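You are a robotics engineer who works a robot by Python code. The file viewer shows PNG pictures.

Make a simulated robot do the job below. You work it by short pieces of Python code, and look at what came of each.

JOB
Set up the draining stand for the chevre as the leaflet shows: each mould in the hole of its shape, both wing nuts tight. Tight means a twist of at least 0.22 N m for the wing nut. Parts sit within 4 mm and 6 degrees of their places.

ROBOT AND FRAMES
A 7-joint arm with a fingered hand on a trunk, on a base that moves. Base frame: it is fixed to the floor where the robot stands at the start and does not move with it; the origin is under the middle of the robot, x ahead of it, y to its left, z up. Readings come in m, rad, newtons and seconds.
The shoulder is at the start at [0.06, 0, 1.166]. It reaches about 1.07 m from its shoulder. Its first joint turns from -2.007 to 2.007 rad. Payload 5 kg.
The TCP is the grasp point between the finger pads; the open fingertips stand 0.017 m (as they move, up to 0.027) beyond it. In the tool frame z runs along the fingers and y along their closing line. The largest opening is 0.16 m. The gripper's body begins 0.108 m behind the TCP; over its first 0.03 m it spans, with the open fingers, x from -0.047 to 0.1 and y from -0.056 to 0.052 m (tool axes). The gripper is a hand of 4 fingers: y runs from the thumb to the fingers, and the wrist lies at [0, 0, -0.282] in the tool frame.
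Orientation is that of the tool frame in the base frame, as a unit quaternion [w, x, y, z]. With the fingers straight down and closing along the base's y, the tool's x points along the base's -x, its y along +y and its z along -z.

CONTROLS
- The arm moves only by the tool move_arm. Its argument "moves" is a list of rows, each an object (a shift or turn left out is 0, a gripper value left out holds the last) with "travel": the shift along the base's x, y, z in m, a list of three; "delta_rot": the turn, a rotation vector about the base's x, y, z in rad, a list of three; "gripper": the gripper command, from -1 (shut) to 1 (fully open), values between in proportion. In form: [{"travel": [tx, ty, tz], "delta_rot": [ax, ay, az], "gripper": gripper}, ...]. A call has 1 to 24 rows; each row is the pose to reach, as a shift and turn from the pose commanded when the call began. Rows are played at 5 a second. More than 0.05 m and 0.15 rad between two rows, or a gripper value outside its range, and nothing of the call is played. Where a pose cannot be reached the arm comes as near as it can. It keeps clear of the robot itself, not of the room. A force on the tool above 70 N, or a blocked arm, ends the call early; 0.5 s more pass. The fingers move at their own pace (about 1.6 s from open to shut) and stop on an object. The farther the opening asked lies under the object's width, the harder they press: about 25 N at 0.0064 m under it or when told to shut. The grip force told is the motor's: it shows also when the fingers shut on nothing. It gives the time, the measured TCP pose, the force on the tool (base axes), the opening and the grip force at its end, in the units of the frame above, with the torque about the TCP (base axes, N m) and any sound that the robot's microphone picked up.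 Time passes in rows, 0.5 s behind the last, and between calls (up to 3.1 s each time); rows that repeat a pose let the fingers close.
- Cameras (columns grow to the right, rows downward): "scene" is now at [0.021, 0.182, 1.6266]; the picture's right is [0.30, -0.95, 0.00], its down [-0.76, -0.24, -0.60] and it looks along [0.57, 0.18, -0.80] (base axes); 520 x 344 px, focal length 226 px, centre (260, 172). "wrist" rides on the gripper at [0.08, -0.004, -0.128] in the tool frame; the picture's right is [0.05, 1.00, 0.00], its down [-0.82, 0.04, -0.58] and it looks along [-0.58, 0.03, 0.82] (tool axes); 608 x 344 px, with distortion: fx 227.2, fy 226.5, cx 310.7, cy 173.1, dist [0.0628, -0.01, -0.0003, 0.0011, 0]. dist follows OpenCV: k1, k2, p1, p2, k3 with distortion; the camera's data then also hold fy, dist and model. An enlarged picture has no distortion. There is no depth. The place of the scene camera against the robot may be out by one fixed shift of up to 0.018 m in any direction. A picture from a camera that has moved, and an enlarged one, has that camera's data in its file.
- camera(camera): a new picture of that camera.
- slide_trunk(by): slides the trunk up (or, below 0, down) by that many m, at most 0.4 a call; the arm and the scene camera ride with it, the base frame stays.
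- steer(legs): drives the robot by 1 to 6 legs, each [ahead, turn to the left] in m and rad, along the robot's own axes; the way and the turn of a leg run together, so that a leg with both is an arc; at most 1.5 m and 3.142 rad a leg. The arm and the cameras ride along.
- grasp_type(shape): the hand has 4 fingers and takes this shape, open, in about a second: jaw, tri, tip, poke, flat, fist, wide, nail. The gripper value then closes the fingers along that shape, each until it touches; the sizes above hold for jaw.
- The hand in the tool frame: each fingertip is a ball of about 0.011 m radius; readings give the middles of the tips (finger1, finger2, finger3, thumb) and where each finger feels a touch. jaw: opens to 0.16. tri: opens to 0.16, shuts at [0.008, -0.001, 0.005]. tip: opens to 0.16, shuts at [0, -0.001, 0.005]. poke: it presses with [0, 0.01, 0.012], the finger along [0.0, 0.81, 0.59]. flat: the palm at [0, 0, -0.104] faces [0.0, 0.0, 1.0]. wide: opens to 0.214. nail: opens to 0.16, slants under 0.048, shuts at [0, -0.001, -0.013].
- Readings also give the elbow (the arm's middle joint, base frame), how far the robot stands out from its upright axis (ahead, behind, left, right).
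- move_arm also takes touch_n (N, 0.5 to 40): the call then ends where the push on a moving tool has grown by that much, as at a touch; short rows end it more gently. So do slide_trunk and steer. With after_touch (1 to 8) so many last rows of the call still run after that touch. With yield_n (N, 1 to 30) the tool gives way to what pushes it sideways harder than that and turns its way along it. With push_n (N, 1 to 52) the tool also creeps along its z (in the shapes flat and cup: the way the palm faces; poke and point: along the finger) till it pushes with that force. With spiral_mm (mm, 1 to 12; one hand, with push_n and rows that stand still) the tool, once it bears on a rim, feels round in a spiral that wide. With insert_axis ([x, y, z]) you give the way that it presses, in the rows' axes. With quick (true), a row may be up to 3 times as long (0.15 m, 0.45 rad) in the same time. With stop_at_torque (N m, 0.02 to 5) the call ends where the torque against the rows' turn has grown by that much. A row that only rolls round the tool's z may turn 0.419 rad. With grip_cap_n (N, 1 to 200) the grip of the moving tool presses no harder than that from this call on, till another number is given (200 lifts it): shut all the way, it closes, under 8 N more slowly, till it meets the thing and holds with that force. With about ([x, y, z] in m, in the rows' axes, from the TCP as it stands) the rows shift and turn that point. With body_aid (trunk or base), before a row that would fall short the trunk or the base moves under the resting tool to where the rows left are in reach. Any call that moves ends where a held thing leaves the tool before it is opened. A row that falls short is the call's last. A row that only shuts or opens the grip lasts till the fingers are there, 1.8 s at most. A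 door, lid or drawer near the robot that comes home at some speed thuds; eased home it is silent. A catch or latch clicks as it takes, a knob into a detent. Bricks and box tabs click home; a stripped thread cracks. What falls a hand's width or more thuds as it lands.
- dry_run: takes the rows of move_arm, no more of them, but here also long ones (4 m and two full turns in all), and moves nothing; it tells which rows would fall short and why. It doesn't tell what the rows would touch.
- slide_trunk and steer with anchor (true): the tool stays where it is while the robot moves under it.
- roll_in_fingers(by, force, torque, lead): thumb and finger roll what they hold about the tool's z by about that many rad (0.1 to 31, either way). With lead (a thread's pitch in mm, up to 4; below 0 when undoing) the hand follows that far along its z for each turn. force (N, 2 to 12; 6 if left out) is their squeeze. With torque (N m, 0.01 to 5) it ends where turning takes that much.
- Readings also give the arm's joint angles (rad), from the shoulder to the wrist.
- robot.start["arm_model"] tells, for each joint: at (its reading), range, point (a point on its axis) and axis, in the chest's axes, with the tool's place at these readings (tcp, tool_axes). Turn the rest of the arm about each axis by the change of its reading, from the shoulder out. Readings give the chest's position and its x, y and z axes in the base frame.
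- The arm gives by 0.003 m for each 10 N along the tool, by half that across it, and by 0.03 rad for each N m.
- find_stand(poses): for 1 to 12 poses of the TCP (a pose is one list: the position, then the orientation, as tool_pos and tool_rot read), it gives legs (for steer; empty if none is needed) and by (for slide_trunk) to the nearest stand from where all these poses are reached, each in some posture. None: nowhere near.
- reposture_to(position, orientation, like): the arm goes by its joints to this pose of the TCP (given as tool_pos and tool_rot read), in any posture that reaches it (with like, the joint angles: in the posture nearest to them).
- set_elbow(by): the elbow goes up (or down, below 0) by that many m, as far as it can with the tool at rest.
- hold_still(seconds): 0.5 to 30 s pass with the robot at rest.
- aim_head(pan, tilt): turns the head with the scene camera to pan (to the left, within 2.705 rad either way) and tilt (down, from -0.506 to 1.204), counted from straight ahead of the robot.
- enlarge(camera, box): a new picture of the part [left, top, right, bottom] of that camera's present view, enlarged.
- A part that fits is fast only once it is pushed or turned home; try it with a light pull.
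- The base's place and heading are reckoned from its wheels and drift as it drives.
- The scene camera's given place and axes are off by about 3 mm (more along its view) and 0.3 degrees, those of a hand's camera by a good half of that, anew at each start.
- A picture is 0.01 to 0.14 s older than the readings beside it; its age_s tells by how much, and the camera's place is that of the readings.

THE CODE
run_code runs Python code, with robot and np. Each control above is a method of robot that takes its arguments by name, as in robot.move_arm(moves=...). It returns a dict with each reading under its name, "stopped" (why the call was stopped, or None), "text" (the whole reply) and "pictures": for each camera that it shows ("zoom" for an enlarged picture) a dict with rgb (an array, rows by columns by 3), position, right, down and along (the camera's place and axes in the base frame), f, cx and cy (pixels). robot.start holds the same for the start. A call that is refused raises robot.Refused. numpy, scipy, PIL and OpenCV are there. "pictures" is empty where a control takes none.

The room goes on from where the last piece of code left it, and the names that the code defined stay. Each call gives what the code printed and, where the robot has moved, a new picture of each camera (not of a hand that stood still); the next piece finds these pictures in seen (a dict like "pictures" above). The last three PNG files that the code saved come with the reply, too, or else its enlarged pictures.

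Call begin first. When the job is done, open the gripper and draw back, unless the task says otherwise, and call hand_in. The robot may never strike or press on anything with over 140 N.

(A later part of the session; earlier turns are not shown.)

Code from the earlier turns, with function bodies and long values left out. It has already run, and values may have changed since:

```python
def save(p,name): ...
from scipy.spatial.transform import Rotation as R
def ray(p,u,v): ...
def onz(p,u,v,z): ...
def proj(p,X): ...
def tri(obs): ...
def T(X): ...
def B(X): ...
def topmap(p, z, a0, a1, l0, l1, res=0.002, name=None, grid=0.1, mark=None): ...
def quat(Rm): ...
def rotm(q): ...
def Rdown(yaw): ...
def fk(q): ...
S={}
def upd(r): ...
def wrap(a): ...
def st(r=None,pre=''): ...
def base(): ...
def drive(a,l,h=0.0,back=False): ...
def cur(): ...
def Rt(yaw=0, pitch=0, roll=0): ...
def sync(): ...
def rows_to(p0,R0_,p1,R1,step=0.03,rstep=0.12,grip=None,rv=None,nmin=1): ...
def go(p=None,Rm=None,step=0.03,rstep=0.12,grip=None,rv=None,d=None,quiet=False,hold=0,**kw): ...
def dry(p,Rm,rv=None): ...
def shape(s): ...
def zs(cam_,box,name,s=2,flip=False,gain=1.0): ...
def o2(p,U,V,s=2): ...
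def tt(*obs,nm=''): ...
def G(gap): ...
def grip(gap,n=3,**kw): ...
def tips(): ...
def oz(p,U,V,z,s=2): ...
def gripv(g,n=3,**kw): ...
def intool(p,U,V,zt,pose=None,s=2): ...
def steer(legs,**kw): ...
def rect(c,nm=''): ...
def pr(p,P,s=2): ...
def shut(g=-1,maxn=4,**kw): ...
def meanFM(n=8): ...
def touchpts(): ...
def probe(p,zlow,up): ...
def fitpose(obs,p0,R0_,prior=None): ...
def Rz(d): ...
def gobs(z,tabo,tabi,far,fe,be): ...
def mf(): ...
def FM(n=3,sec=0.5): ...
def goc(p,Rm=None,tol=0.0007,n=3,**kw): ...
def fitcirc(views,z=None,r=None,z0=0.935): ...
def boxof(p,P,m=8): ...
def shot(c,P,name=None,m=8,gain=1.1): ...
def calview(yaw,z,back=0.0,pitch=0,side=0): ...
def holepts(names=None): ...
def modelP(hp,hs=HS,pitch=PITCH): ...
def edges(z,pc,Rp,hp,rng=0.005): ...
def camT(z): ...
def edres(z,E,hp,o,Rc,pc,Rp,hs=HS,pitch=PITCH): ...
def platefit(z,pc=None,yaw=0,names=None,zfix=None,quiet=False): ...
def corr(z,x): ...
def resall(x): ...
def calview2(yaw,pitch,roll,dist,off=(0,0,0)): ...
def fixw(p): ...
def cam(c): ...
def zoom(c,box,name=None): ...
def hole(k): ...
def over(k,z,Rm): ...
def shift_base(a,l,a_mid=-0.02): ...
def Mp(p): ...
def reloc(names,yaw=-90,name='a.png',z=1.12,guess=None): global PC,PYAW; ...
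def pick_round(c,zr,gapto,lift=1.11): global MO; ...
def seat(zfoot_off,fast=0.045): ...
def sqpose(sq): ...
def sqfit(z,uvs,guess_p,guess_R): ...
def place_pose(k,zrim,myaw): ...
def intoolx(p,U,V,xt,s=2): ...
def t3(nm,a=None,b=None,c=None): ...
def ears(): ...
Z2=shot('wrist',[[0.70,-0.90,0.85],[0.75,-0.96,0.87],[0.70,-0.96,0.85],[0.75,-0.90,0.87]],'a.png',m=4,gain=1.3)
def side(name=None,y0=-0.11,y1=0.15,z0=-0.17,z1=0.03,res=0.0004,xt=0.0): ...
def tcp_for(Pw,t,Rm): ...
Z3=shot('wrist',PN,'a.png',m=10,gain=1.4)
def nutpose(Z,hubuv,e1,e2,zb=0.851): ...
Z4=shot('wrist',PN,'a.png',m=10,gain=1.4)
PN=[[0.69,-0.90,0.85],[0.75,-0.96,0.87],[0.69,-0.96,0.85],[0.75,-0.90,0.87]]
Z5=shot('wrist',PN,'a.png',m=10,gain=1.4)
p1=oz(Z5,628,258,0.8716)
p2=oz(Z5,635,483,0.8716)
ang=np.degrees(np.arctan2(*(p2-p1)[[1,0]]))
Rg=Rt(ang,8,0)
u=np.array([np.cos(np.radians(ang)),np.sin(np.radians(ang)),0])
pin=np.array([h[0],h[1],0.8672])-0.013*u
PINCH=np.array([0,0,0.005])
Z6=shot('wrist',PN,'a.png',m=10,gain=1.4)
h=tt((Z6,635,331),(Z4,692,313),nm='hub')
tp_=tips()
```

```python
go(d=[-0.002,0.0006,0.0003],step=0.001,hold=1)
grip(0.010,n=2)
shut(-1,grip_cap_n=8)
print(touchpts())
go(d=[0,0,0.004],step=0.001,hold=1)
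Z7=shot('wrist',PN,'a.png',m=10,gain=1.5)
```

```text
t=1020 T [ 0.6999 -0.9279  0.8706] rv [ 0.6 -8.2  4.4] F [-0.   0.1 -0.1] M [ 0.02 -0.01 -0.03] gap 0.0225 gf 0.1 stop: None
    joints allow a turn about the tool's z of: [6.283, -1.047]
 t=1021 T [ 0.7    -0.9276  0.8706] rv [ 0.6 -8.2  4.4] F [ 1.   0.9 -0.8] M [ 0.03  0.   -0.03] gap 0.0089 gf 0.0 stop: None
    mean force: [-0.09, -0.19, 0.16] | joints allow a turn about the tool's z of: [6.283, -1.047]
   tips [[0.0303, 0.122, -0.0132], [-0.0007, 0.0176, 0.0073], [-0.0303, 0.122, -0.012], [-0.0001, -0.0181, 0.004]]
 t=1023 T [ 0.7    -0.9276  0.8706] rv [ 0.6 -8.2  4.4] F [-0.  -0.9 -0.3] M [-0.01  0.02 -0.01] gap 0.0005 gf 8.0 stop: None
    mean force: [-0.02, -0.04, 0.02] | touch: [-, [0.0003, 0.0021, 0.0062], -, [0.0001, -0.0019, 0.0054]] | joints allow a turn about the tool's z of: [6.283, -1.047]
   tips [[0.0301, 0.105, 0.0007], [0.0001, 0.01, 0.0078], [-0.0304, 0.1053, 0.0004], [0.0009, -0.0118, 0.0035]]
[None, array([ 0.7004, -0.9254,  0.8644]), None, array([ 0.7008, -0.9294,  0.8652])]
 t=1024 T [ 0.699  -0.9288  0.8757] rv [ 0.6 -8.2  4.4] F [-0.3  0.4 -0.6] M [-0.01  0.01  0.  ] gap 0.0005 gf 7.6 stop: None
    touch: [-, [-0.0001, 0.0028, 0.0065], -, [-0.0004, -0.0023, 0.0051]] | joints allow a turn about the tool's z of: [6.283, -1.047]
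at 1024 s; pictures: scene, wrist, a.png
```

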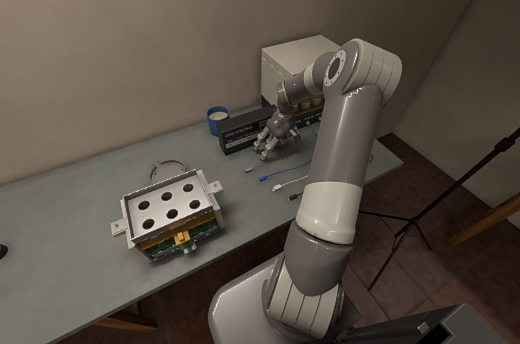

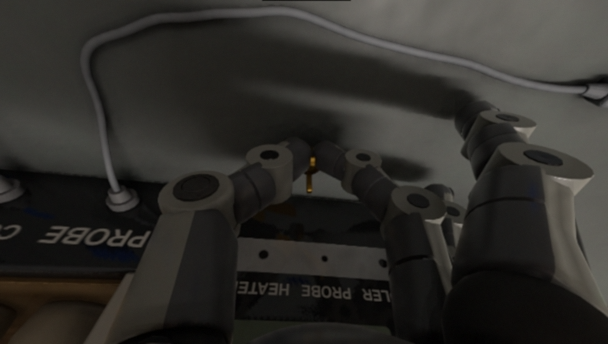

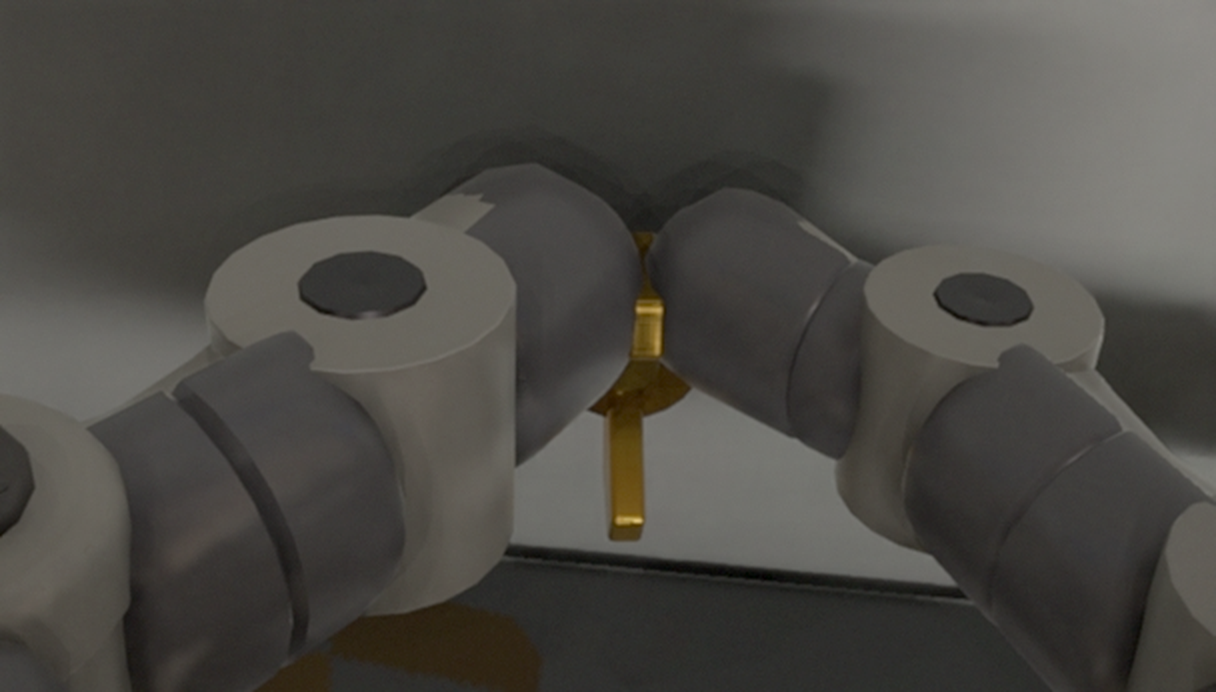

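```python
sync()
go(d=[-0.005,0,0.02],step=0.004,quiet=True)
go([0.66,-0.90,1.10],step=0.015)
upd(robot.aim_head(pan=0.3,tilt=0.98))
dry([0.58,-0.13,0.872],cur()[1])
go([0.58,-0.13,1.10],step=0.02,hold=1)
print(touchpts(),T(S['elbow']))
```

```text
t=1029 T [ 0.6578 -0.899   1.1   ] rv [ 0.6 -8.2  4.4] F [-0.6  0.4 -0.2] M [0.01 0.07 0.03] gap 0.0005 gf 7.7 stop: None
    touch: [-, [0.0002, 0.0021, 0.0057], -, [-0.0003, -0.0018, 0.0049]] | joints allow a turn about the tool's z of: [5.76, -0.698]
every row is in reach
fingertips at the last pose, as now bent (base frame): [[0.451, 0.31, 0.864], [0.531, 0.268, 0.866], [0.495, 0.35, 0.872], [0.546, 0.251, 0.868]]
 t=1039 T [ 0.5824 -0.129   1.0989] rv [ 0.4 -8.   4.4] F [ 0.1 -1.  -0.9] M [ 0.02 -0.    0.03] gap 0.0005 gf 7.7 stop: None
    touch: [-, [0.0003, 0.0016, 0.0057], -, [0.0002, -0.0019, 0.0053]] | joints allow a turn about the tool's z of: [4.189, -2.094]
[None, array([ 0.5828, -0.1273,  1.0932]), None, array([ 0.5831, -0.1308,  1.0936])] [ 0.3735 -0.488   1.4145]
at 1039 s; pictures: scene, wrist
```

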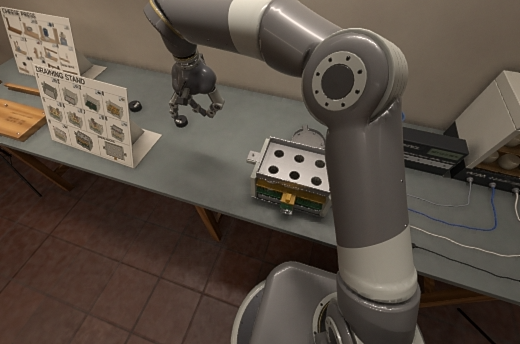

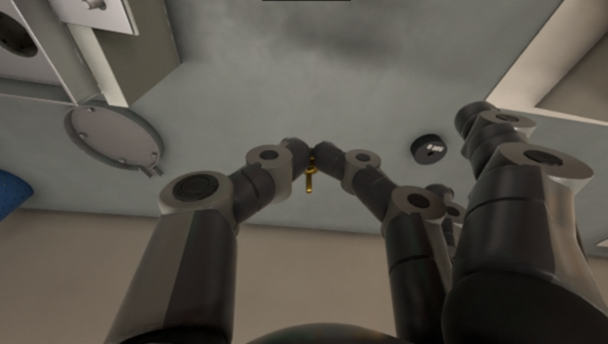

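```python
go([0.58,-0.13,0.89],step=0.015,quiet=True)
r=go([0.58,-0.13,0.8705],step=0.001,touch_n=1.5,hold=2)
print(FM(), cur()[0])
PN=[[0.57,-0.10,0.85],[0.62,-0.16,0.87],[0.57,-0.16,0.85],[0.62,-0.10,0.87]]
Z8=shot('scene',PN,'a.png',m=3,gain=1.4)
```

```text
t=1047 T [ 0.5804 -0.1274  0.8707] rv [ 0.6 -8.2  4.4] F [-0.2 -0.2  0.9] M [0.01 0.03 0.  ] gap 0.0005 gf 8.2 stop: None
    mean force: [0.13, -0.16, 0.45] | touch: [-, [-0.0002, 0.0019, 0.0057], -, [-0.0001, -0.0024, 0.005]] | joints allow a turn about the tool's z of: [5.061, -2.443]
(array([0.0425, 0.0216, 0.0767]), array([-0.0101,  0.0249,  0.0067])) [ 0.5804 -0.1274  0.8707]
at 1049 s; pictures: scene, wrist, a.png
```

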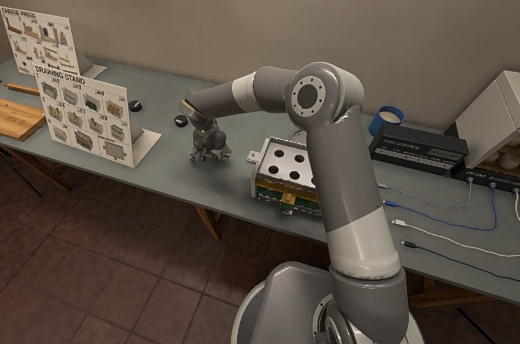

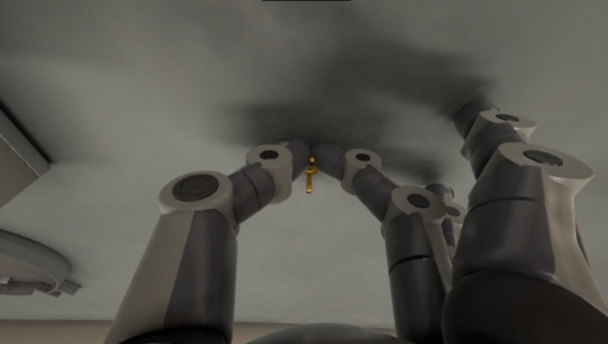

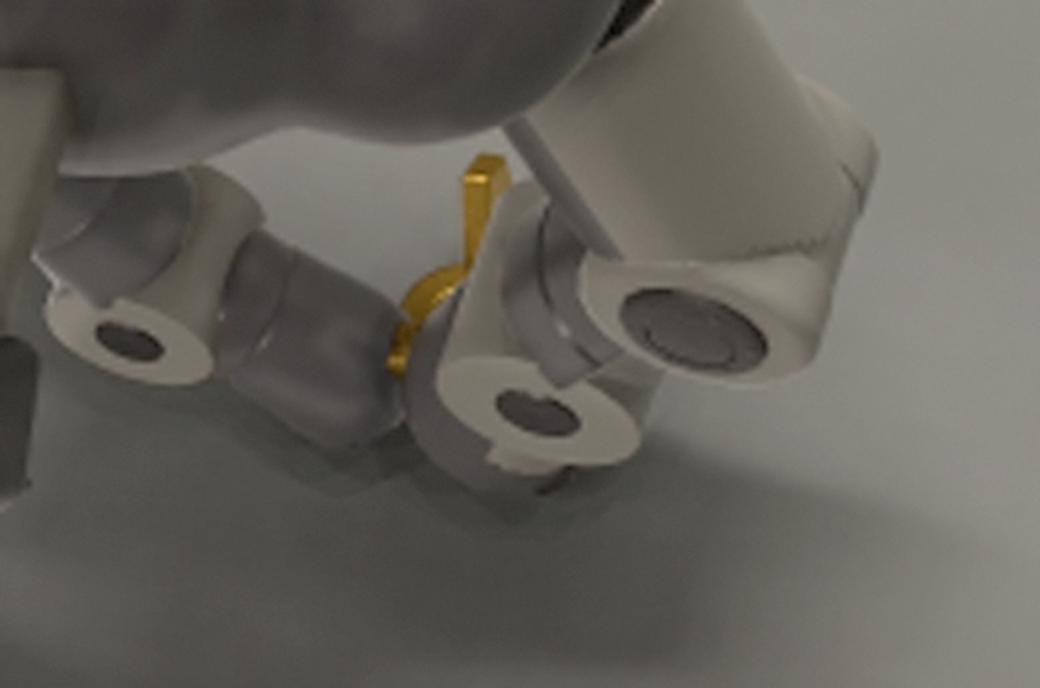

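```python
go(d=[0,0,-0.0007],step=0.001,quiet=True,hold=1)
grip(0.022,n=4)
go(d=[0,0,0.035],step=0.005,touch_n=2,quiet=True)
go([0.606,-0.128,0.905],Rt(4.4,0,0),step=0.005,hold=2)
Z9=shot('wrist',PN,'a.png',m=6,gain=1.4)
```

```text
t=1051 T [ 0.5793 -0.1285  0.8697] rv [ 0.6 -8.2  4.4] F [-0.9 -0.5  0.1] M [-0.02  0.02  0.  ] gap 0.0226 gf 0.0 stop: None
    mean force: [-0.35, 0.09, 0.66] | joints allow a turn about the tool's z of: [5.061, -2.443]
   tips [[0.0298, 0.1227, -0.0128], [0.0002, 0.0205, 0.0055], [-0.0295, 0.1253, -0.0155], [0.0002, -0.0237, 0.0042]]
 t=1055 T [ 0.6055 -0.1248  0.9045] rv [ 0.1 -0.   4.6] F [0.  0.4 0.2] M [-0.01 -0.01  0.  ] gap 0.0217 gf 0.1 stop: None
    mean force: [0.15, -0.01, 0.24] | joints allow a turn about the tool's z of: [5.411, -2.094]
at 1055 s; pictures: scene, wrist, a.png
```

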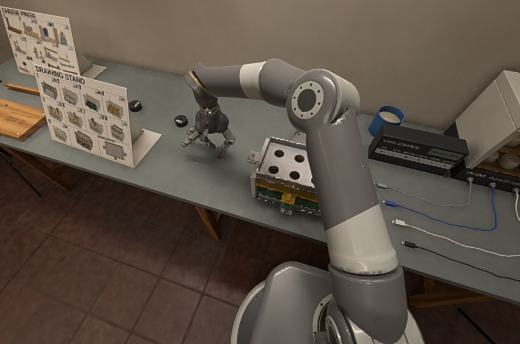

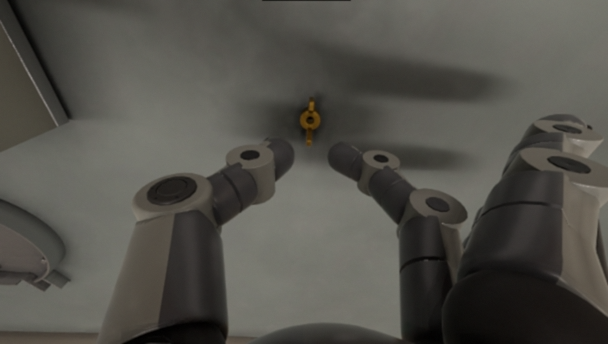

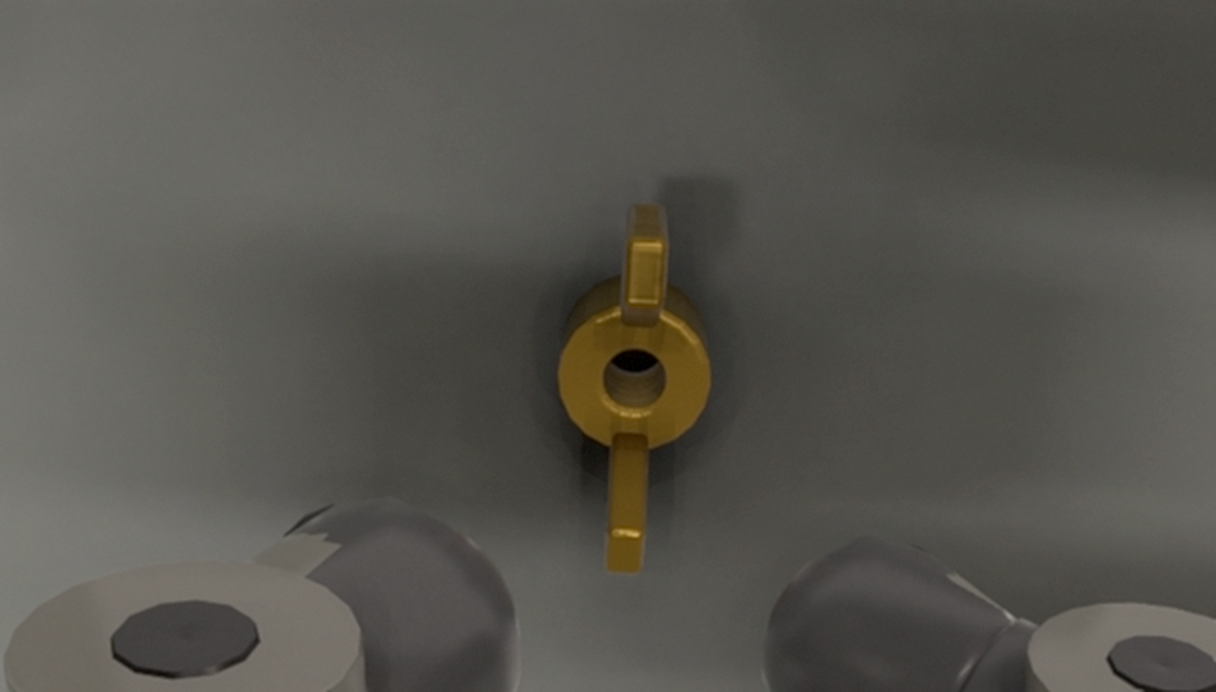

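```python
h=oz(Z9,634.5,380,0.8597); p1=oz(Z9,645,303,0.8716); p2=oz(Z9,626,533,0.8716); ang=np.degrees(np.arctan2(*(p2-p1)[[1,0]])); print(h,p1,p2,ang)
Rg=Rt(ang,0,0); u=np.array([np.cos(np.radians(ang)),np.sin(np.radians(ang)),0])
PINCH=np.array([0,0,0.0057])
pin=np.array([h[0],h[1],0.8663])+0.0133*u
r=go(pin-Rg@PINCH,Rg,step=0.002,touch_n=2,hold=2)
print(pin-Rg@PINCH,tips())
Z10=shot('wrist',PN,'a.png',m=6,gain=1.4)
```

```text
[ 0.5963 -0.1266  0.8597] [ 0.5838 -0.1272  0.8716] [ 0.608  -0.1259  0.8716] 2.9688648917907443
 t=1059 T [ 0.6106 -0.1231  0.8715] rv [-0.1  0.1  3.2] F [0.1 0.9 0.5] M [ 0.02 -0.01  0.  ] gap 0.0217 gf 0.0 stop: None
    mean force: [-0.09, 0.18, -0.24] | joints allow a turn about the tool's z of: [5.236, -2.269]
[ 0.6096 -0.1259  0.872 ] [[ 0.574  -0.0022  0.8842]
 [ 0.6093 -0.1026  0.866 ]
 [ 0.6331  0.0037  0.8868]
 [ 0.6117 -0.1458  0.8668]]
at 1059 s; pictures: scene, wrist, a.png
```

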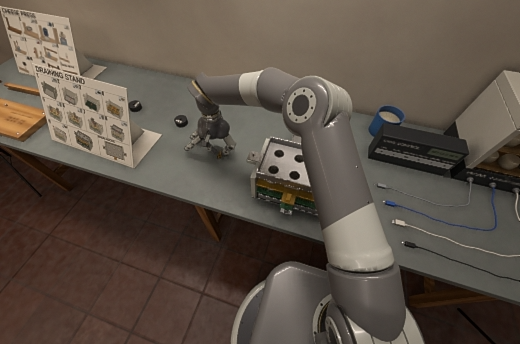

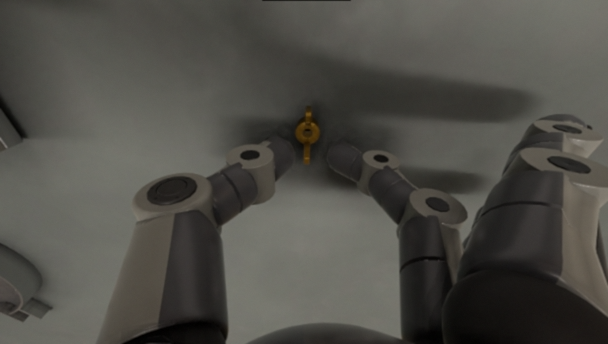

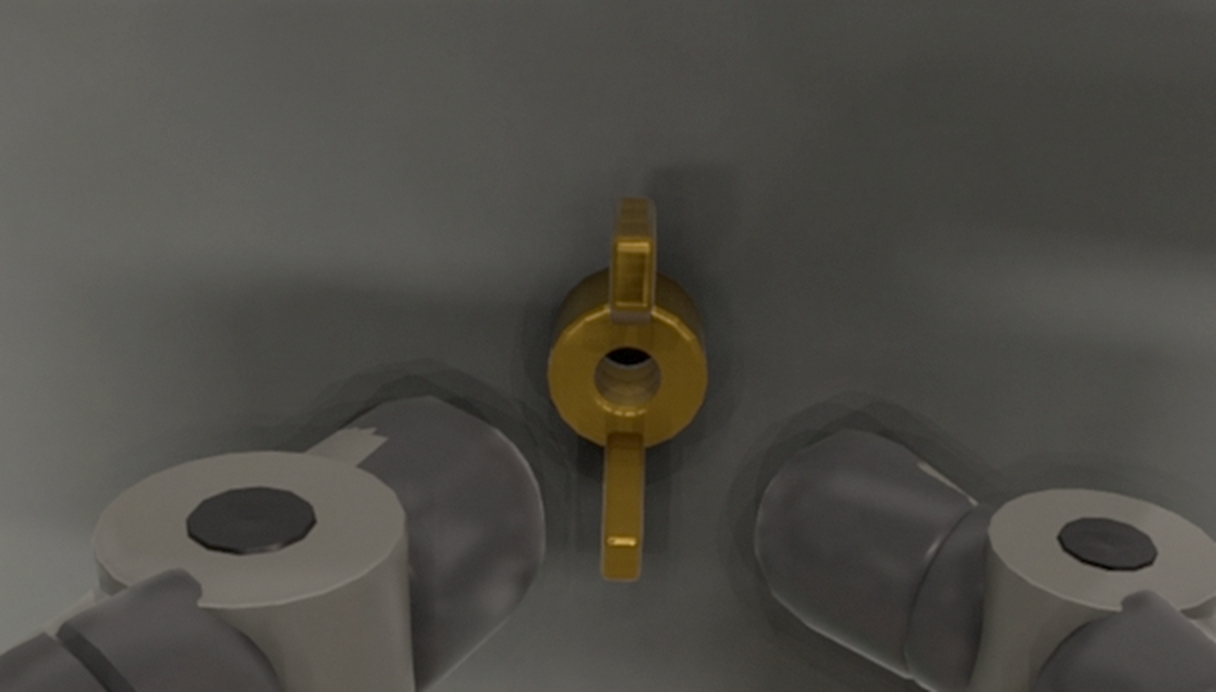

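```python
h=oz(Z10,627.5,377,0.8597); print(h)
pin=np.array([h[0],h[1],0.8663])+0.0133*u
goc(pin-Rg@PINCH,tol=0.0006,n=3,step=0.001)
print(pin-Rg@PINCH)
grip(0.010,n=2)
Z10=shot('wrist',PN,'a.png',m=6,gain=1.4)
```

```text
[ 0.5962 -0.127   0.8597]
 t=1062 T [ 0.6093 -0.1261  0.8706] rv [-0.1  0.1  3.2] F [-0.6 -0.1 -0.6] M [-0.03 -0.    0.02] gap 0.0217 gf 0.0 stop: None
    joints allow a turn about the tool's z of: [5.236, -2.269]
[ 0.6094 -0.1263  0.872 ]
 t=1063 T [ 0.6093 -0.1262  0.8706] rv [-0.1  0.1  3.2] F [-0.4  1.2 -0.2] M [ 0.    0.02 -0.03] gap 0.0099 gf 0.2 stop: None
    mean force: [-0.09, 0.11, -0.03] | joints allow a turn about the tool's z of: [5.236, -2.269]
   tips [[0.0301, 0.1184, -0.0086], [-0.0008, 0.016, 0.0058], [-0.0296, 0.1234, -0.0142], [0.0, -0.0162, 0.0045]]
at 1063 s; pictures: scene, wrist, a.png
```

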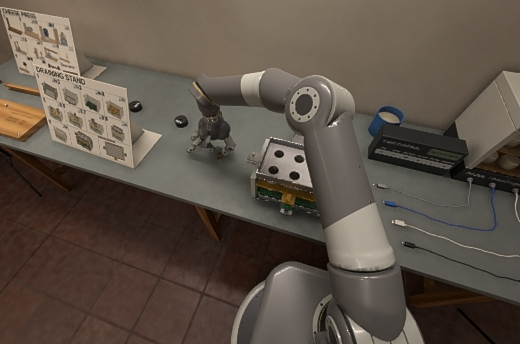

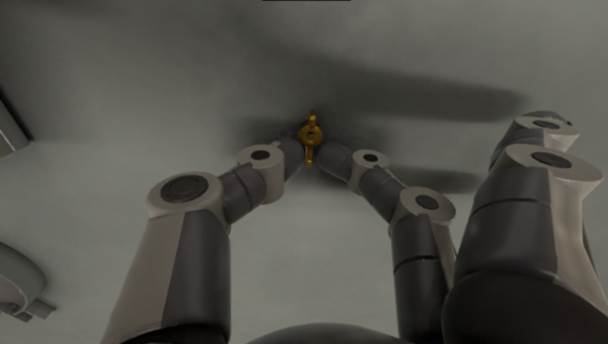

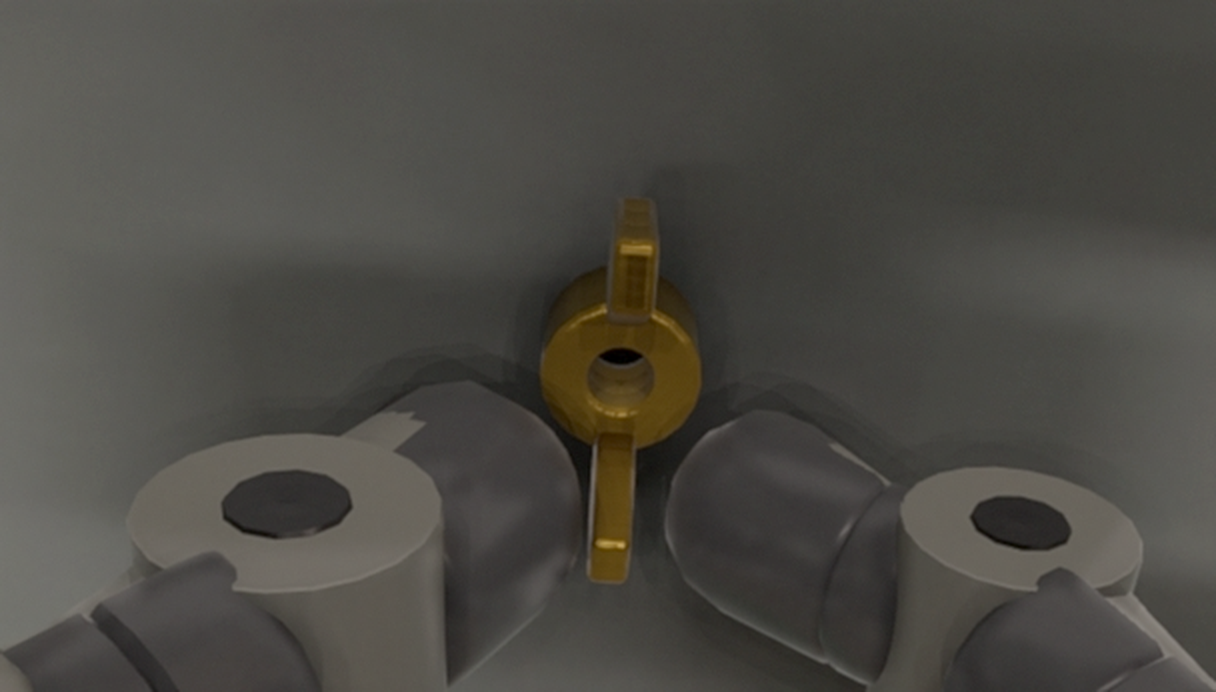

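```python
go(d=[0,-0.0003,0.0015],step=0.001,hold=2)
shut(-1,grip_cap_n=8)
shut(-1,grip_cap_n=18)
print(touchpts())
Z11=shot('wrist',PN,'a.png',m=6,gain=1.4)
go(d=[0,0,0.02],step=0.003,hold=1)
NB=[286,100,336,175]
Z12=zs('wrist',NB,'b.png',gain=1.4); Z12['pose']=cur()
```

```text
t=1064 T [ 0.6087 -0.1259  0.8722] rv [-0.1  0.1  3.2] F [0.1 0.  0.1] M [0.01 0.01 0.  ] gap 0.0112 gf 0.1 stop: None
    mean force: [-0.12, -0.03, 0.33] | joints allow a turn about the tool's z of: [5.236, -2.269]
 t=1066 T [ 0.6087 -0.1259  0.872 ] rv [-0.1  0.1  3.2] F [-0.4 -0.  -0.6] M [-0.05  0.02  0.04] gap 0.0014 gf 7.9 stop: None
    mean force: [0.09, -0.2, 0.1] | touch: [-, [-0.0001, 0.0023, 0.0042], -, [-0.0007, -0.0015, 0.004]] | joints allow a turn about the tool's z of: [5.236, -2.269]
   tips [[0.0304, 0.0997, 0.0026], [0.0003, 0.0098, 0.0057], [-0.03, 0.0982, 0.0025], [-0.0005, -0.0124, 0.004]]
 t=1067 T [ 0.6087 -0.1259  0.872 ] rv [-0.1  0.1  3.2] F [-0.2  0.4  0. ] M [-0.02  0.   -0.06] gap 0.0008 gf 18.1 stop: None
    mean force: [0.23, -0.16, -0.08] | touch: [-, [0.0006, 0.0024, 0.005], -, [-0.0002, -0.0015, 0.0041]] | joints allow a turn about the tool's z of: [5.236, -2.269]
   tips [[0.0302, 0.0947, 0.004], [0.0008, 0.0088, 0.0065], [-0.0303, 0.0952, 0.0039], [-0.0004, -0.0122, 0.0028]]
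[None, array([ 0.6079, -0.1235,  0.867 ]), None, array([ 0.6089, -0.1274,  0.8679])]
 t=1069 T [ 0.6095 -0.1275  0.894 ] rv [-0.1  0.1  3.2] F [ 0.5 -0.4  0.1] M [ 0.04 -0.    0.01] gap 0.0008 gf 17.6 stop: None
    touch: [-, [-0.0003, 0.0027, 0.0048], -, [-0.0002, -0.0025, 0.0039]] | joints allow a turn about the tool's z of: [5.236, -2.269]
at 1069 s; pictures: scene, wrist, a.png, b.png
```

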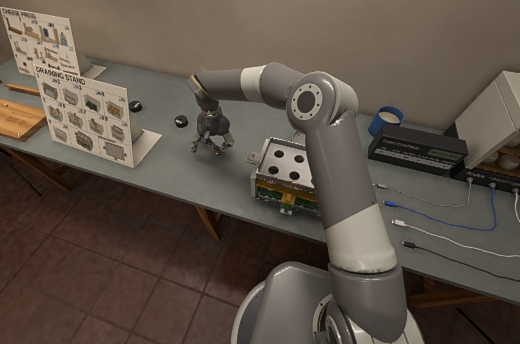

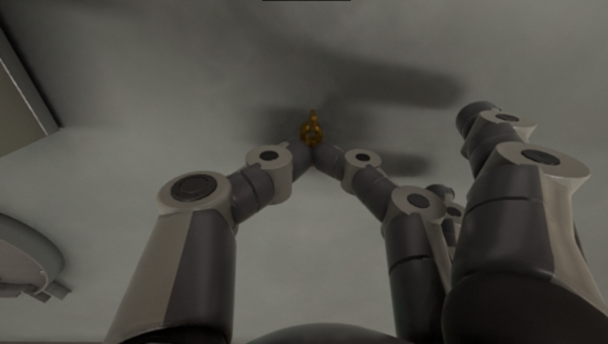

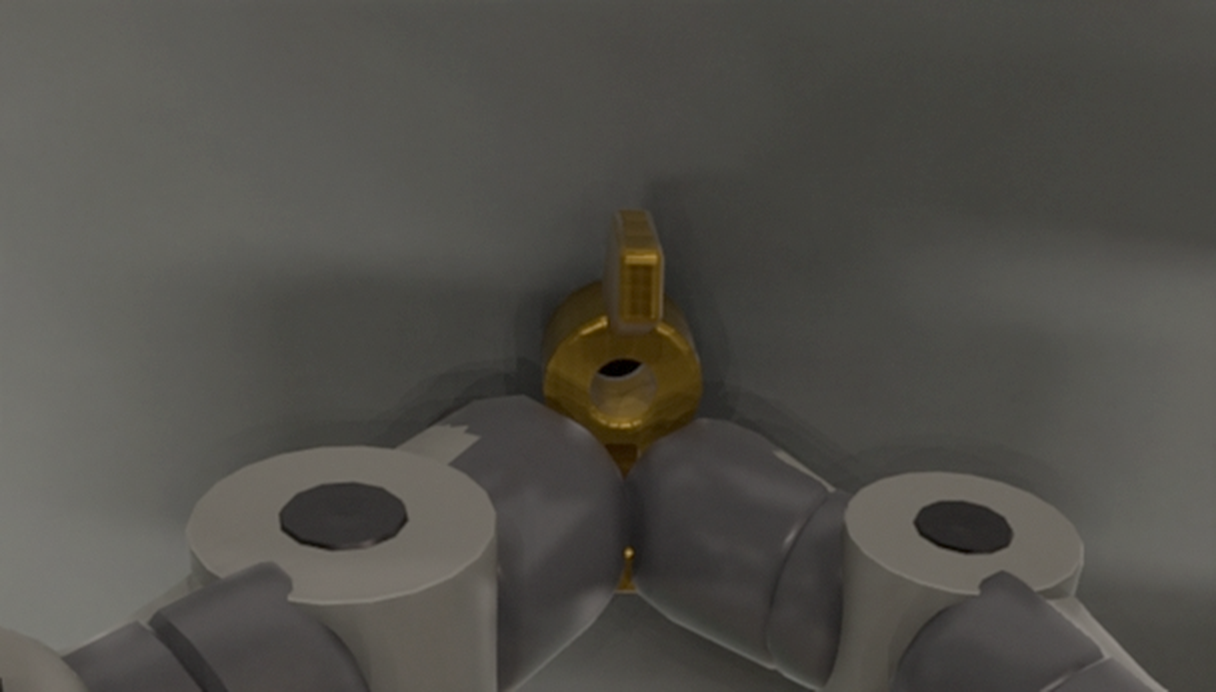

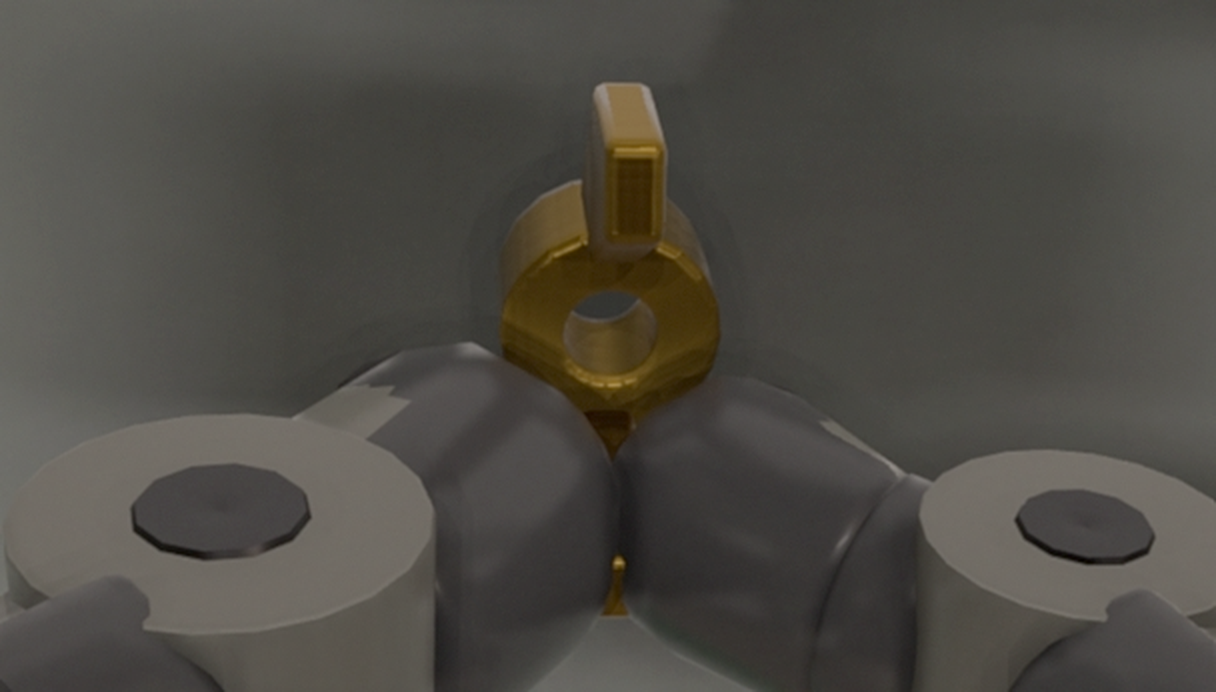

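```python
lc=tt((Z3,587,148),(Z2,773,388),nm='lower corner'); lt=tt((Z3,628,171),(Z2,773,437),nm='tip'); lp=tt((Z3,592,222),(Z2,724,430),nm='peak'); hb=tt((Z3,476,298),(Z2,609,344),nm='hub')
for q in (lc,lt,lp): print(np.sqrt(np.sum((q-hb)[:2]**2)-0.0016**2), q[2]-hb[2]+0.0087)
NM=dict(nl=(0.0170,0,0.0108),nt=(0.0175,0,0.0181),npk=(0.0121,0,0.0206),h=(0,0,0.0087),fp=(-0.0121,0,0.0206),ft=(-0.0175,0,0.0181),hb=(-0.0031,0,0.0))
ob=[(Z10,*u_,NM[k]) for k,u_ in dict(nl=(638,199),nt=(637,246),npk=(633,309),h=(621,380),fp=(610,546),ft=(608,581),hb=(621,363)).items()]
p10,R10=fitpose(ob,np.array([0.5962,-0.127,0.851]),Rz(183))
print(pr(Z10,[np.array([0.5962,-0.127,0.851])+Rz(183)@NM[k] for k in NM]))
pc,Rc=Z12['pose']
ob=[(Z12,*u_,NM[k]) for k,u_ in dict(nl=(622,84),nt=(637,149),npk=(633,238),h=(610,337),fp=(618,562),ft=(613,614),hb=(603,317)).items()]
p12,R12=fitpose(ob,pc+Rc@[0.0125,0,0.021],Rz(183))
print(Rc.T@(p12-pc))
```

```text
lower corner [ 0.7233 -0.9132  0.8707] [0.5 0.5]
tip [ 0.7223 -0.9131  0.8823] [0.6 0.6]
peak [ 0.721  -0.9178  0.8831] [0.4 0.4]
hub [ 0.7197 -0.9295  0.8693] [0.4 0.4]
0.01657931008481146 0.010082329902302026
0.016545767177215405 0.021672429739643964
0.011663980680541529 0.022514292187928178
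fit [ 0.5931 -0.1279  0.8561] rv [ 0.46  1.72 -1.49] rms mm 0.3
[[639.6849 218.383 ]
 [640.9378 242.4413]
 [637.593  312.1738]
 [629.2538 378.3175]
 [622.9901 546.331 ]
 [620.0909 578.8363]
 [627.1774 368.7664]]
fit [ 0.595  -0.1279  0.8772] rv [-4.06  0.37  1.05] rms mm 0.33
[0.0145 0.0005 0.0168]
at 1069 s; pictures: none, as the robot has not moved
```

```python
pc,Rc=Z12['pose']
hT=intool(Z12,610,337,0.0123,pose=Z12['pose']); print('hole top in tool',hT)
dR=R.from_rotvec(np.radians([-4.5,-1.0,0])).as_matrix()
nax=Rc.T@dR@np.array([0,0,1.0]); print('nut up axis in tool',nax)
nB=hT-0.0087*nax; print('base in tool',nB)
def Rnut(yaw):
    R1=Rt(yaw,0,0); v=R1@nax; ax=np.cross(v,[0,0,1.0])
    return R.from_rotvec(ax/np.linalg.norm(ax)*np.arcsin(np.linalg.norm(ax))).as_matrix()@R1
LS=np.array([0.5365,-0.2935,1.0045])
go([0.60,-0.13,1.07],step=0.02,quiet=True)
Rm=Rnut(0); go(LS+[0.02,0,0.04]-Rm@nB,Rm,step=0.015,hold=2)
def boxP(c,r=0.022,h=0.02): return [c+np.array([x,y,z]) for x in(-r,r) for y in (-r,r) for z in (-h,0.005)]
ZA=shot('wrist',boxP(LS),'a.png',m=2,gain=1.3)
Rm=Rnut(70); go(LS+[0.007,0.019,0.04]-Rm@nB,Rm,step=0.015,hold=2)
ZB=shot('wrist',boxP(LS),'b.png',m=2,gain=1.3)
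ZS=shot('scene',boxP(LS+[0,0.004,0.03],0.03,0.04),'c.png',m=2,gain=1.3)
print(S['joint angles'])
```

```text
hole top in tool [0.0117 0.0011 0.0123]
nut up axis in tool [ 0.0156  0.0781 -0.9968]
base in tool [0.0116 0.0004 0.021 ]
 t=1075 T [ 0.5687 -0.2938  1.0655] rv [4.1 0.9 0.2] F [-0.1  0.1 -0.1] M [ 0.   -0.03  0.02] gap 0.0008 gf 17.8 stop: None
    mean force: [0.01, -0.35, 0.06] | touch: [-, [0.0007, 0.0023, 0.004], -, [0.0006, -0.0016, 0.0036]] | joints allow a turn about the tool's z of: [4.363, -2.094]
 t=1078 T [ 0.5509 -0.2624  1.0658] rv [ 3.6  3.5 70.1] F [ 0.1 -0.2 -0.5] M [-0.05 -0.03 -0.02] gap 0.0007 gf 18.4 stop: None
    mean force: [-0.11, -0.57, -0.13] | touch: [-, [0.0001, 0.0025, 0.0054], -, [0.0003, -0.0025, 0.004]] | joints allow a turn about the tool's z of: [5.585, -0.873]
[0.065, 0.651, 1.108, 1.6, -0.972, 1.539, -2.121]
at 1078 s; pictures: scene, wrist, a.png, b.png, c.png
```

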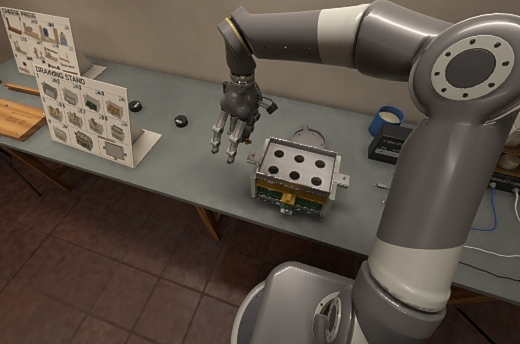

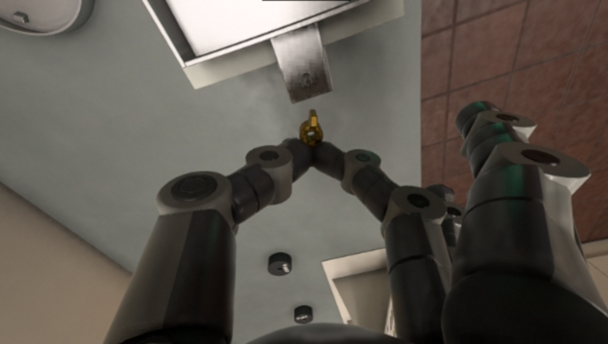

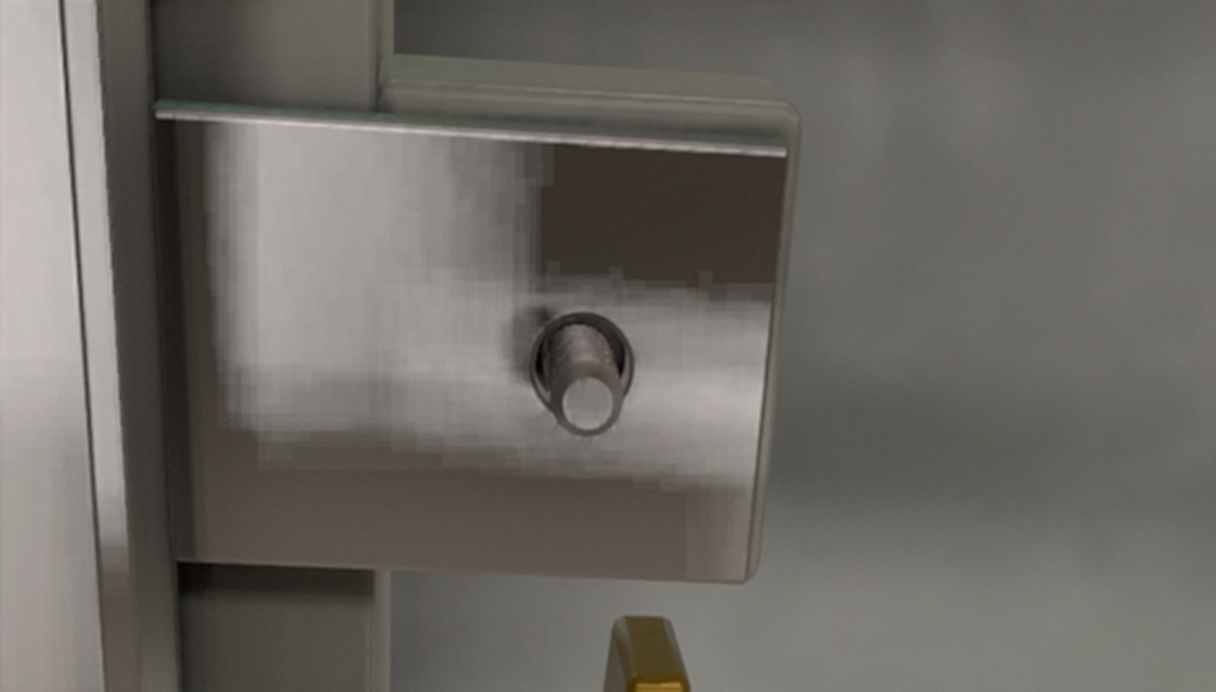

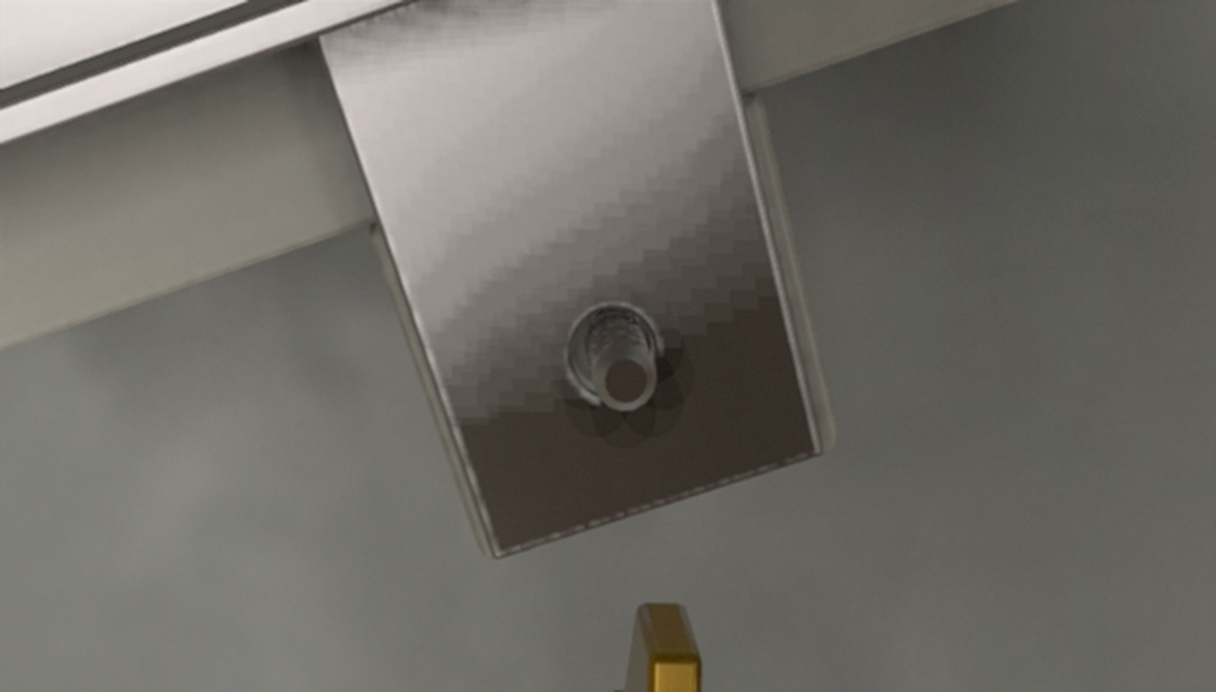

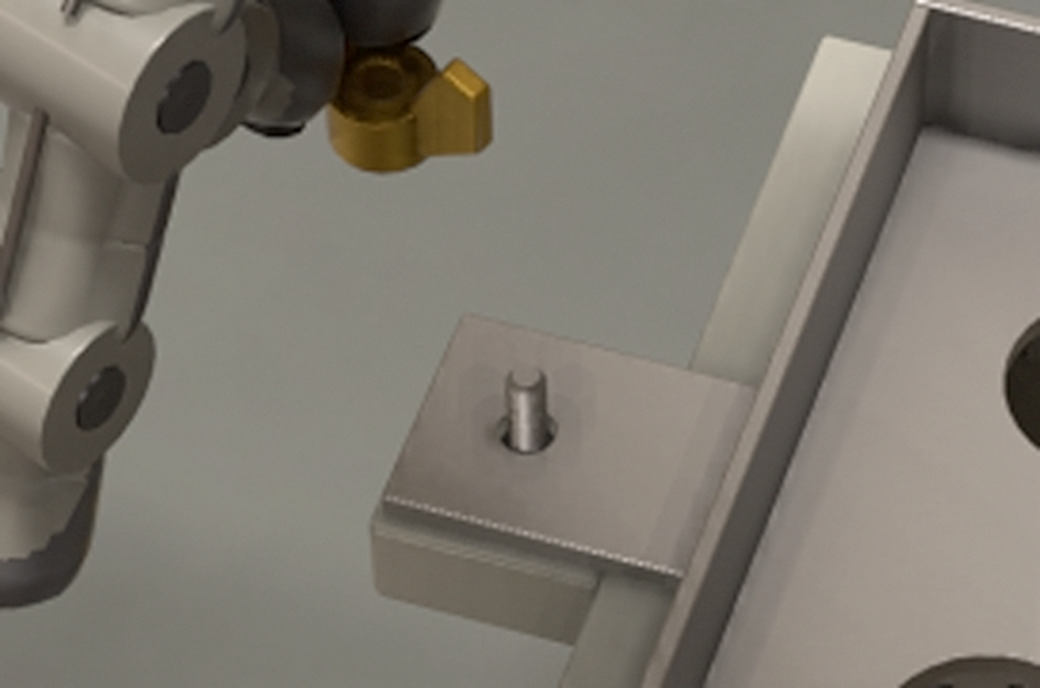

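```python
s=tt((ZA,587,404),(ZB,627,380),nm='stud top'); print(oz(ZA,587,404,1.0045),oz(ZB,627,380,1.0045))
print('ear',tt((ZA,786,153),(ZB,819,453),nm='f'),tt((ZA,748,582),(ZB,497,557),nm='b'))
LS=oz(ZB,627,380,1.0045)
Rm=Rnut(70)
go(LS+[0,0,0.02]-Rm@nB,Rm,step=0.005,quiet=True)
go(LS+[0,0,0.006]-Rm@nB,Rm,step=0.002,touch_n=1.5,hold=2)
pc,Rc=cur(); print('nut base',pc+Rc@nB,'axis',Rc@nax)
def nutviews(c,g=1.4):
    a=shot('wrist',[c+np.array([x,y,z]) for x in(-0.016,0.016) for y in (-0.016,0.016) for z in (-0.014,0.022)],'a.png',m=1,gain=g)
    b=shot('scene',[c+np.array([x,y+0.004,z+0.008]) for x in(-0.02,0.02) for y in (-0.02,0.02) for z in (-0.016,0.022)],'b.png',m=0,gain=g)
    return a,b
A1,B1=nutviews(LS)
```

```text
stud top [ 0.5365 -0.2949  1.0116] [0.1 0.1]
[ 0.5382 -0.2945  1.0045] [ 0.5366 -0.2931  1.0045]
f [ 0.5203 -0.2791  0.9984] [0.1 0.1]
b [ 0.5543 -0.2793  0.9979] [0. 0.]
ear [ 0.5203 -0.2791  0.9984] [ 0.5543 -0.2793  0.9979]
 t=1081 T [ 0.5432 -0.2797  1.031 ] rv [ 3.6  3.5 69.8] F [-0.5  0.4  0.6] M [-0.01 -0.01  0.  ] gap 0.0007 gf 18.0 stop: None
    mean force: [0.02, 0.4, -0.45] | touch: [-, [-0.0003, 0.0017, 0.0046], -, [0.0007, -0.0016, 0.0039]] | joints allow a turn about the tool's z of: [5.585, -1.047]
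nut base [ 0.5371 -0.2901  1.0103] axis [ 0.0022 -0.0022  1.    ]
at 1081 s; pictures: scene, wrist, a.png, b.png
```

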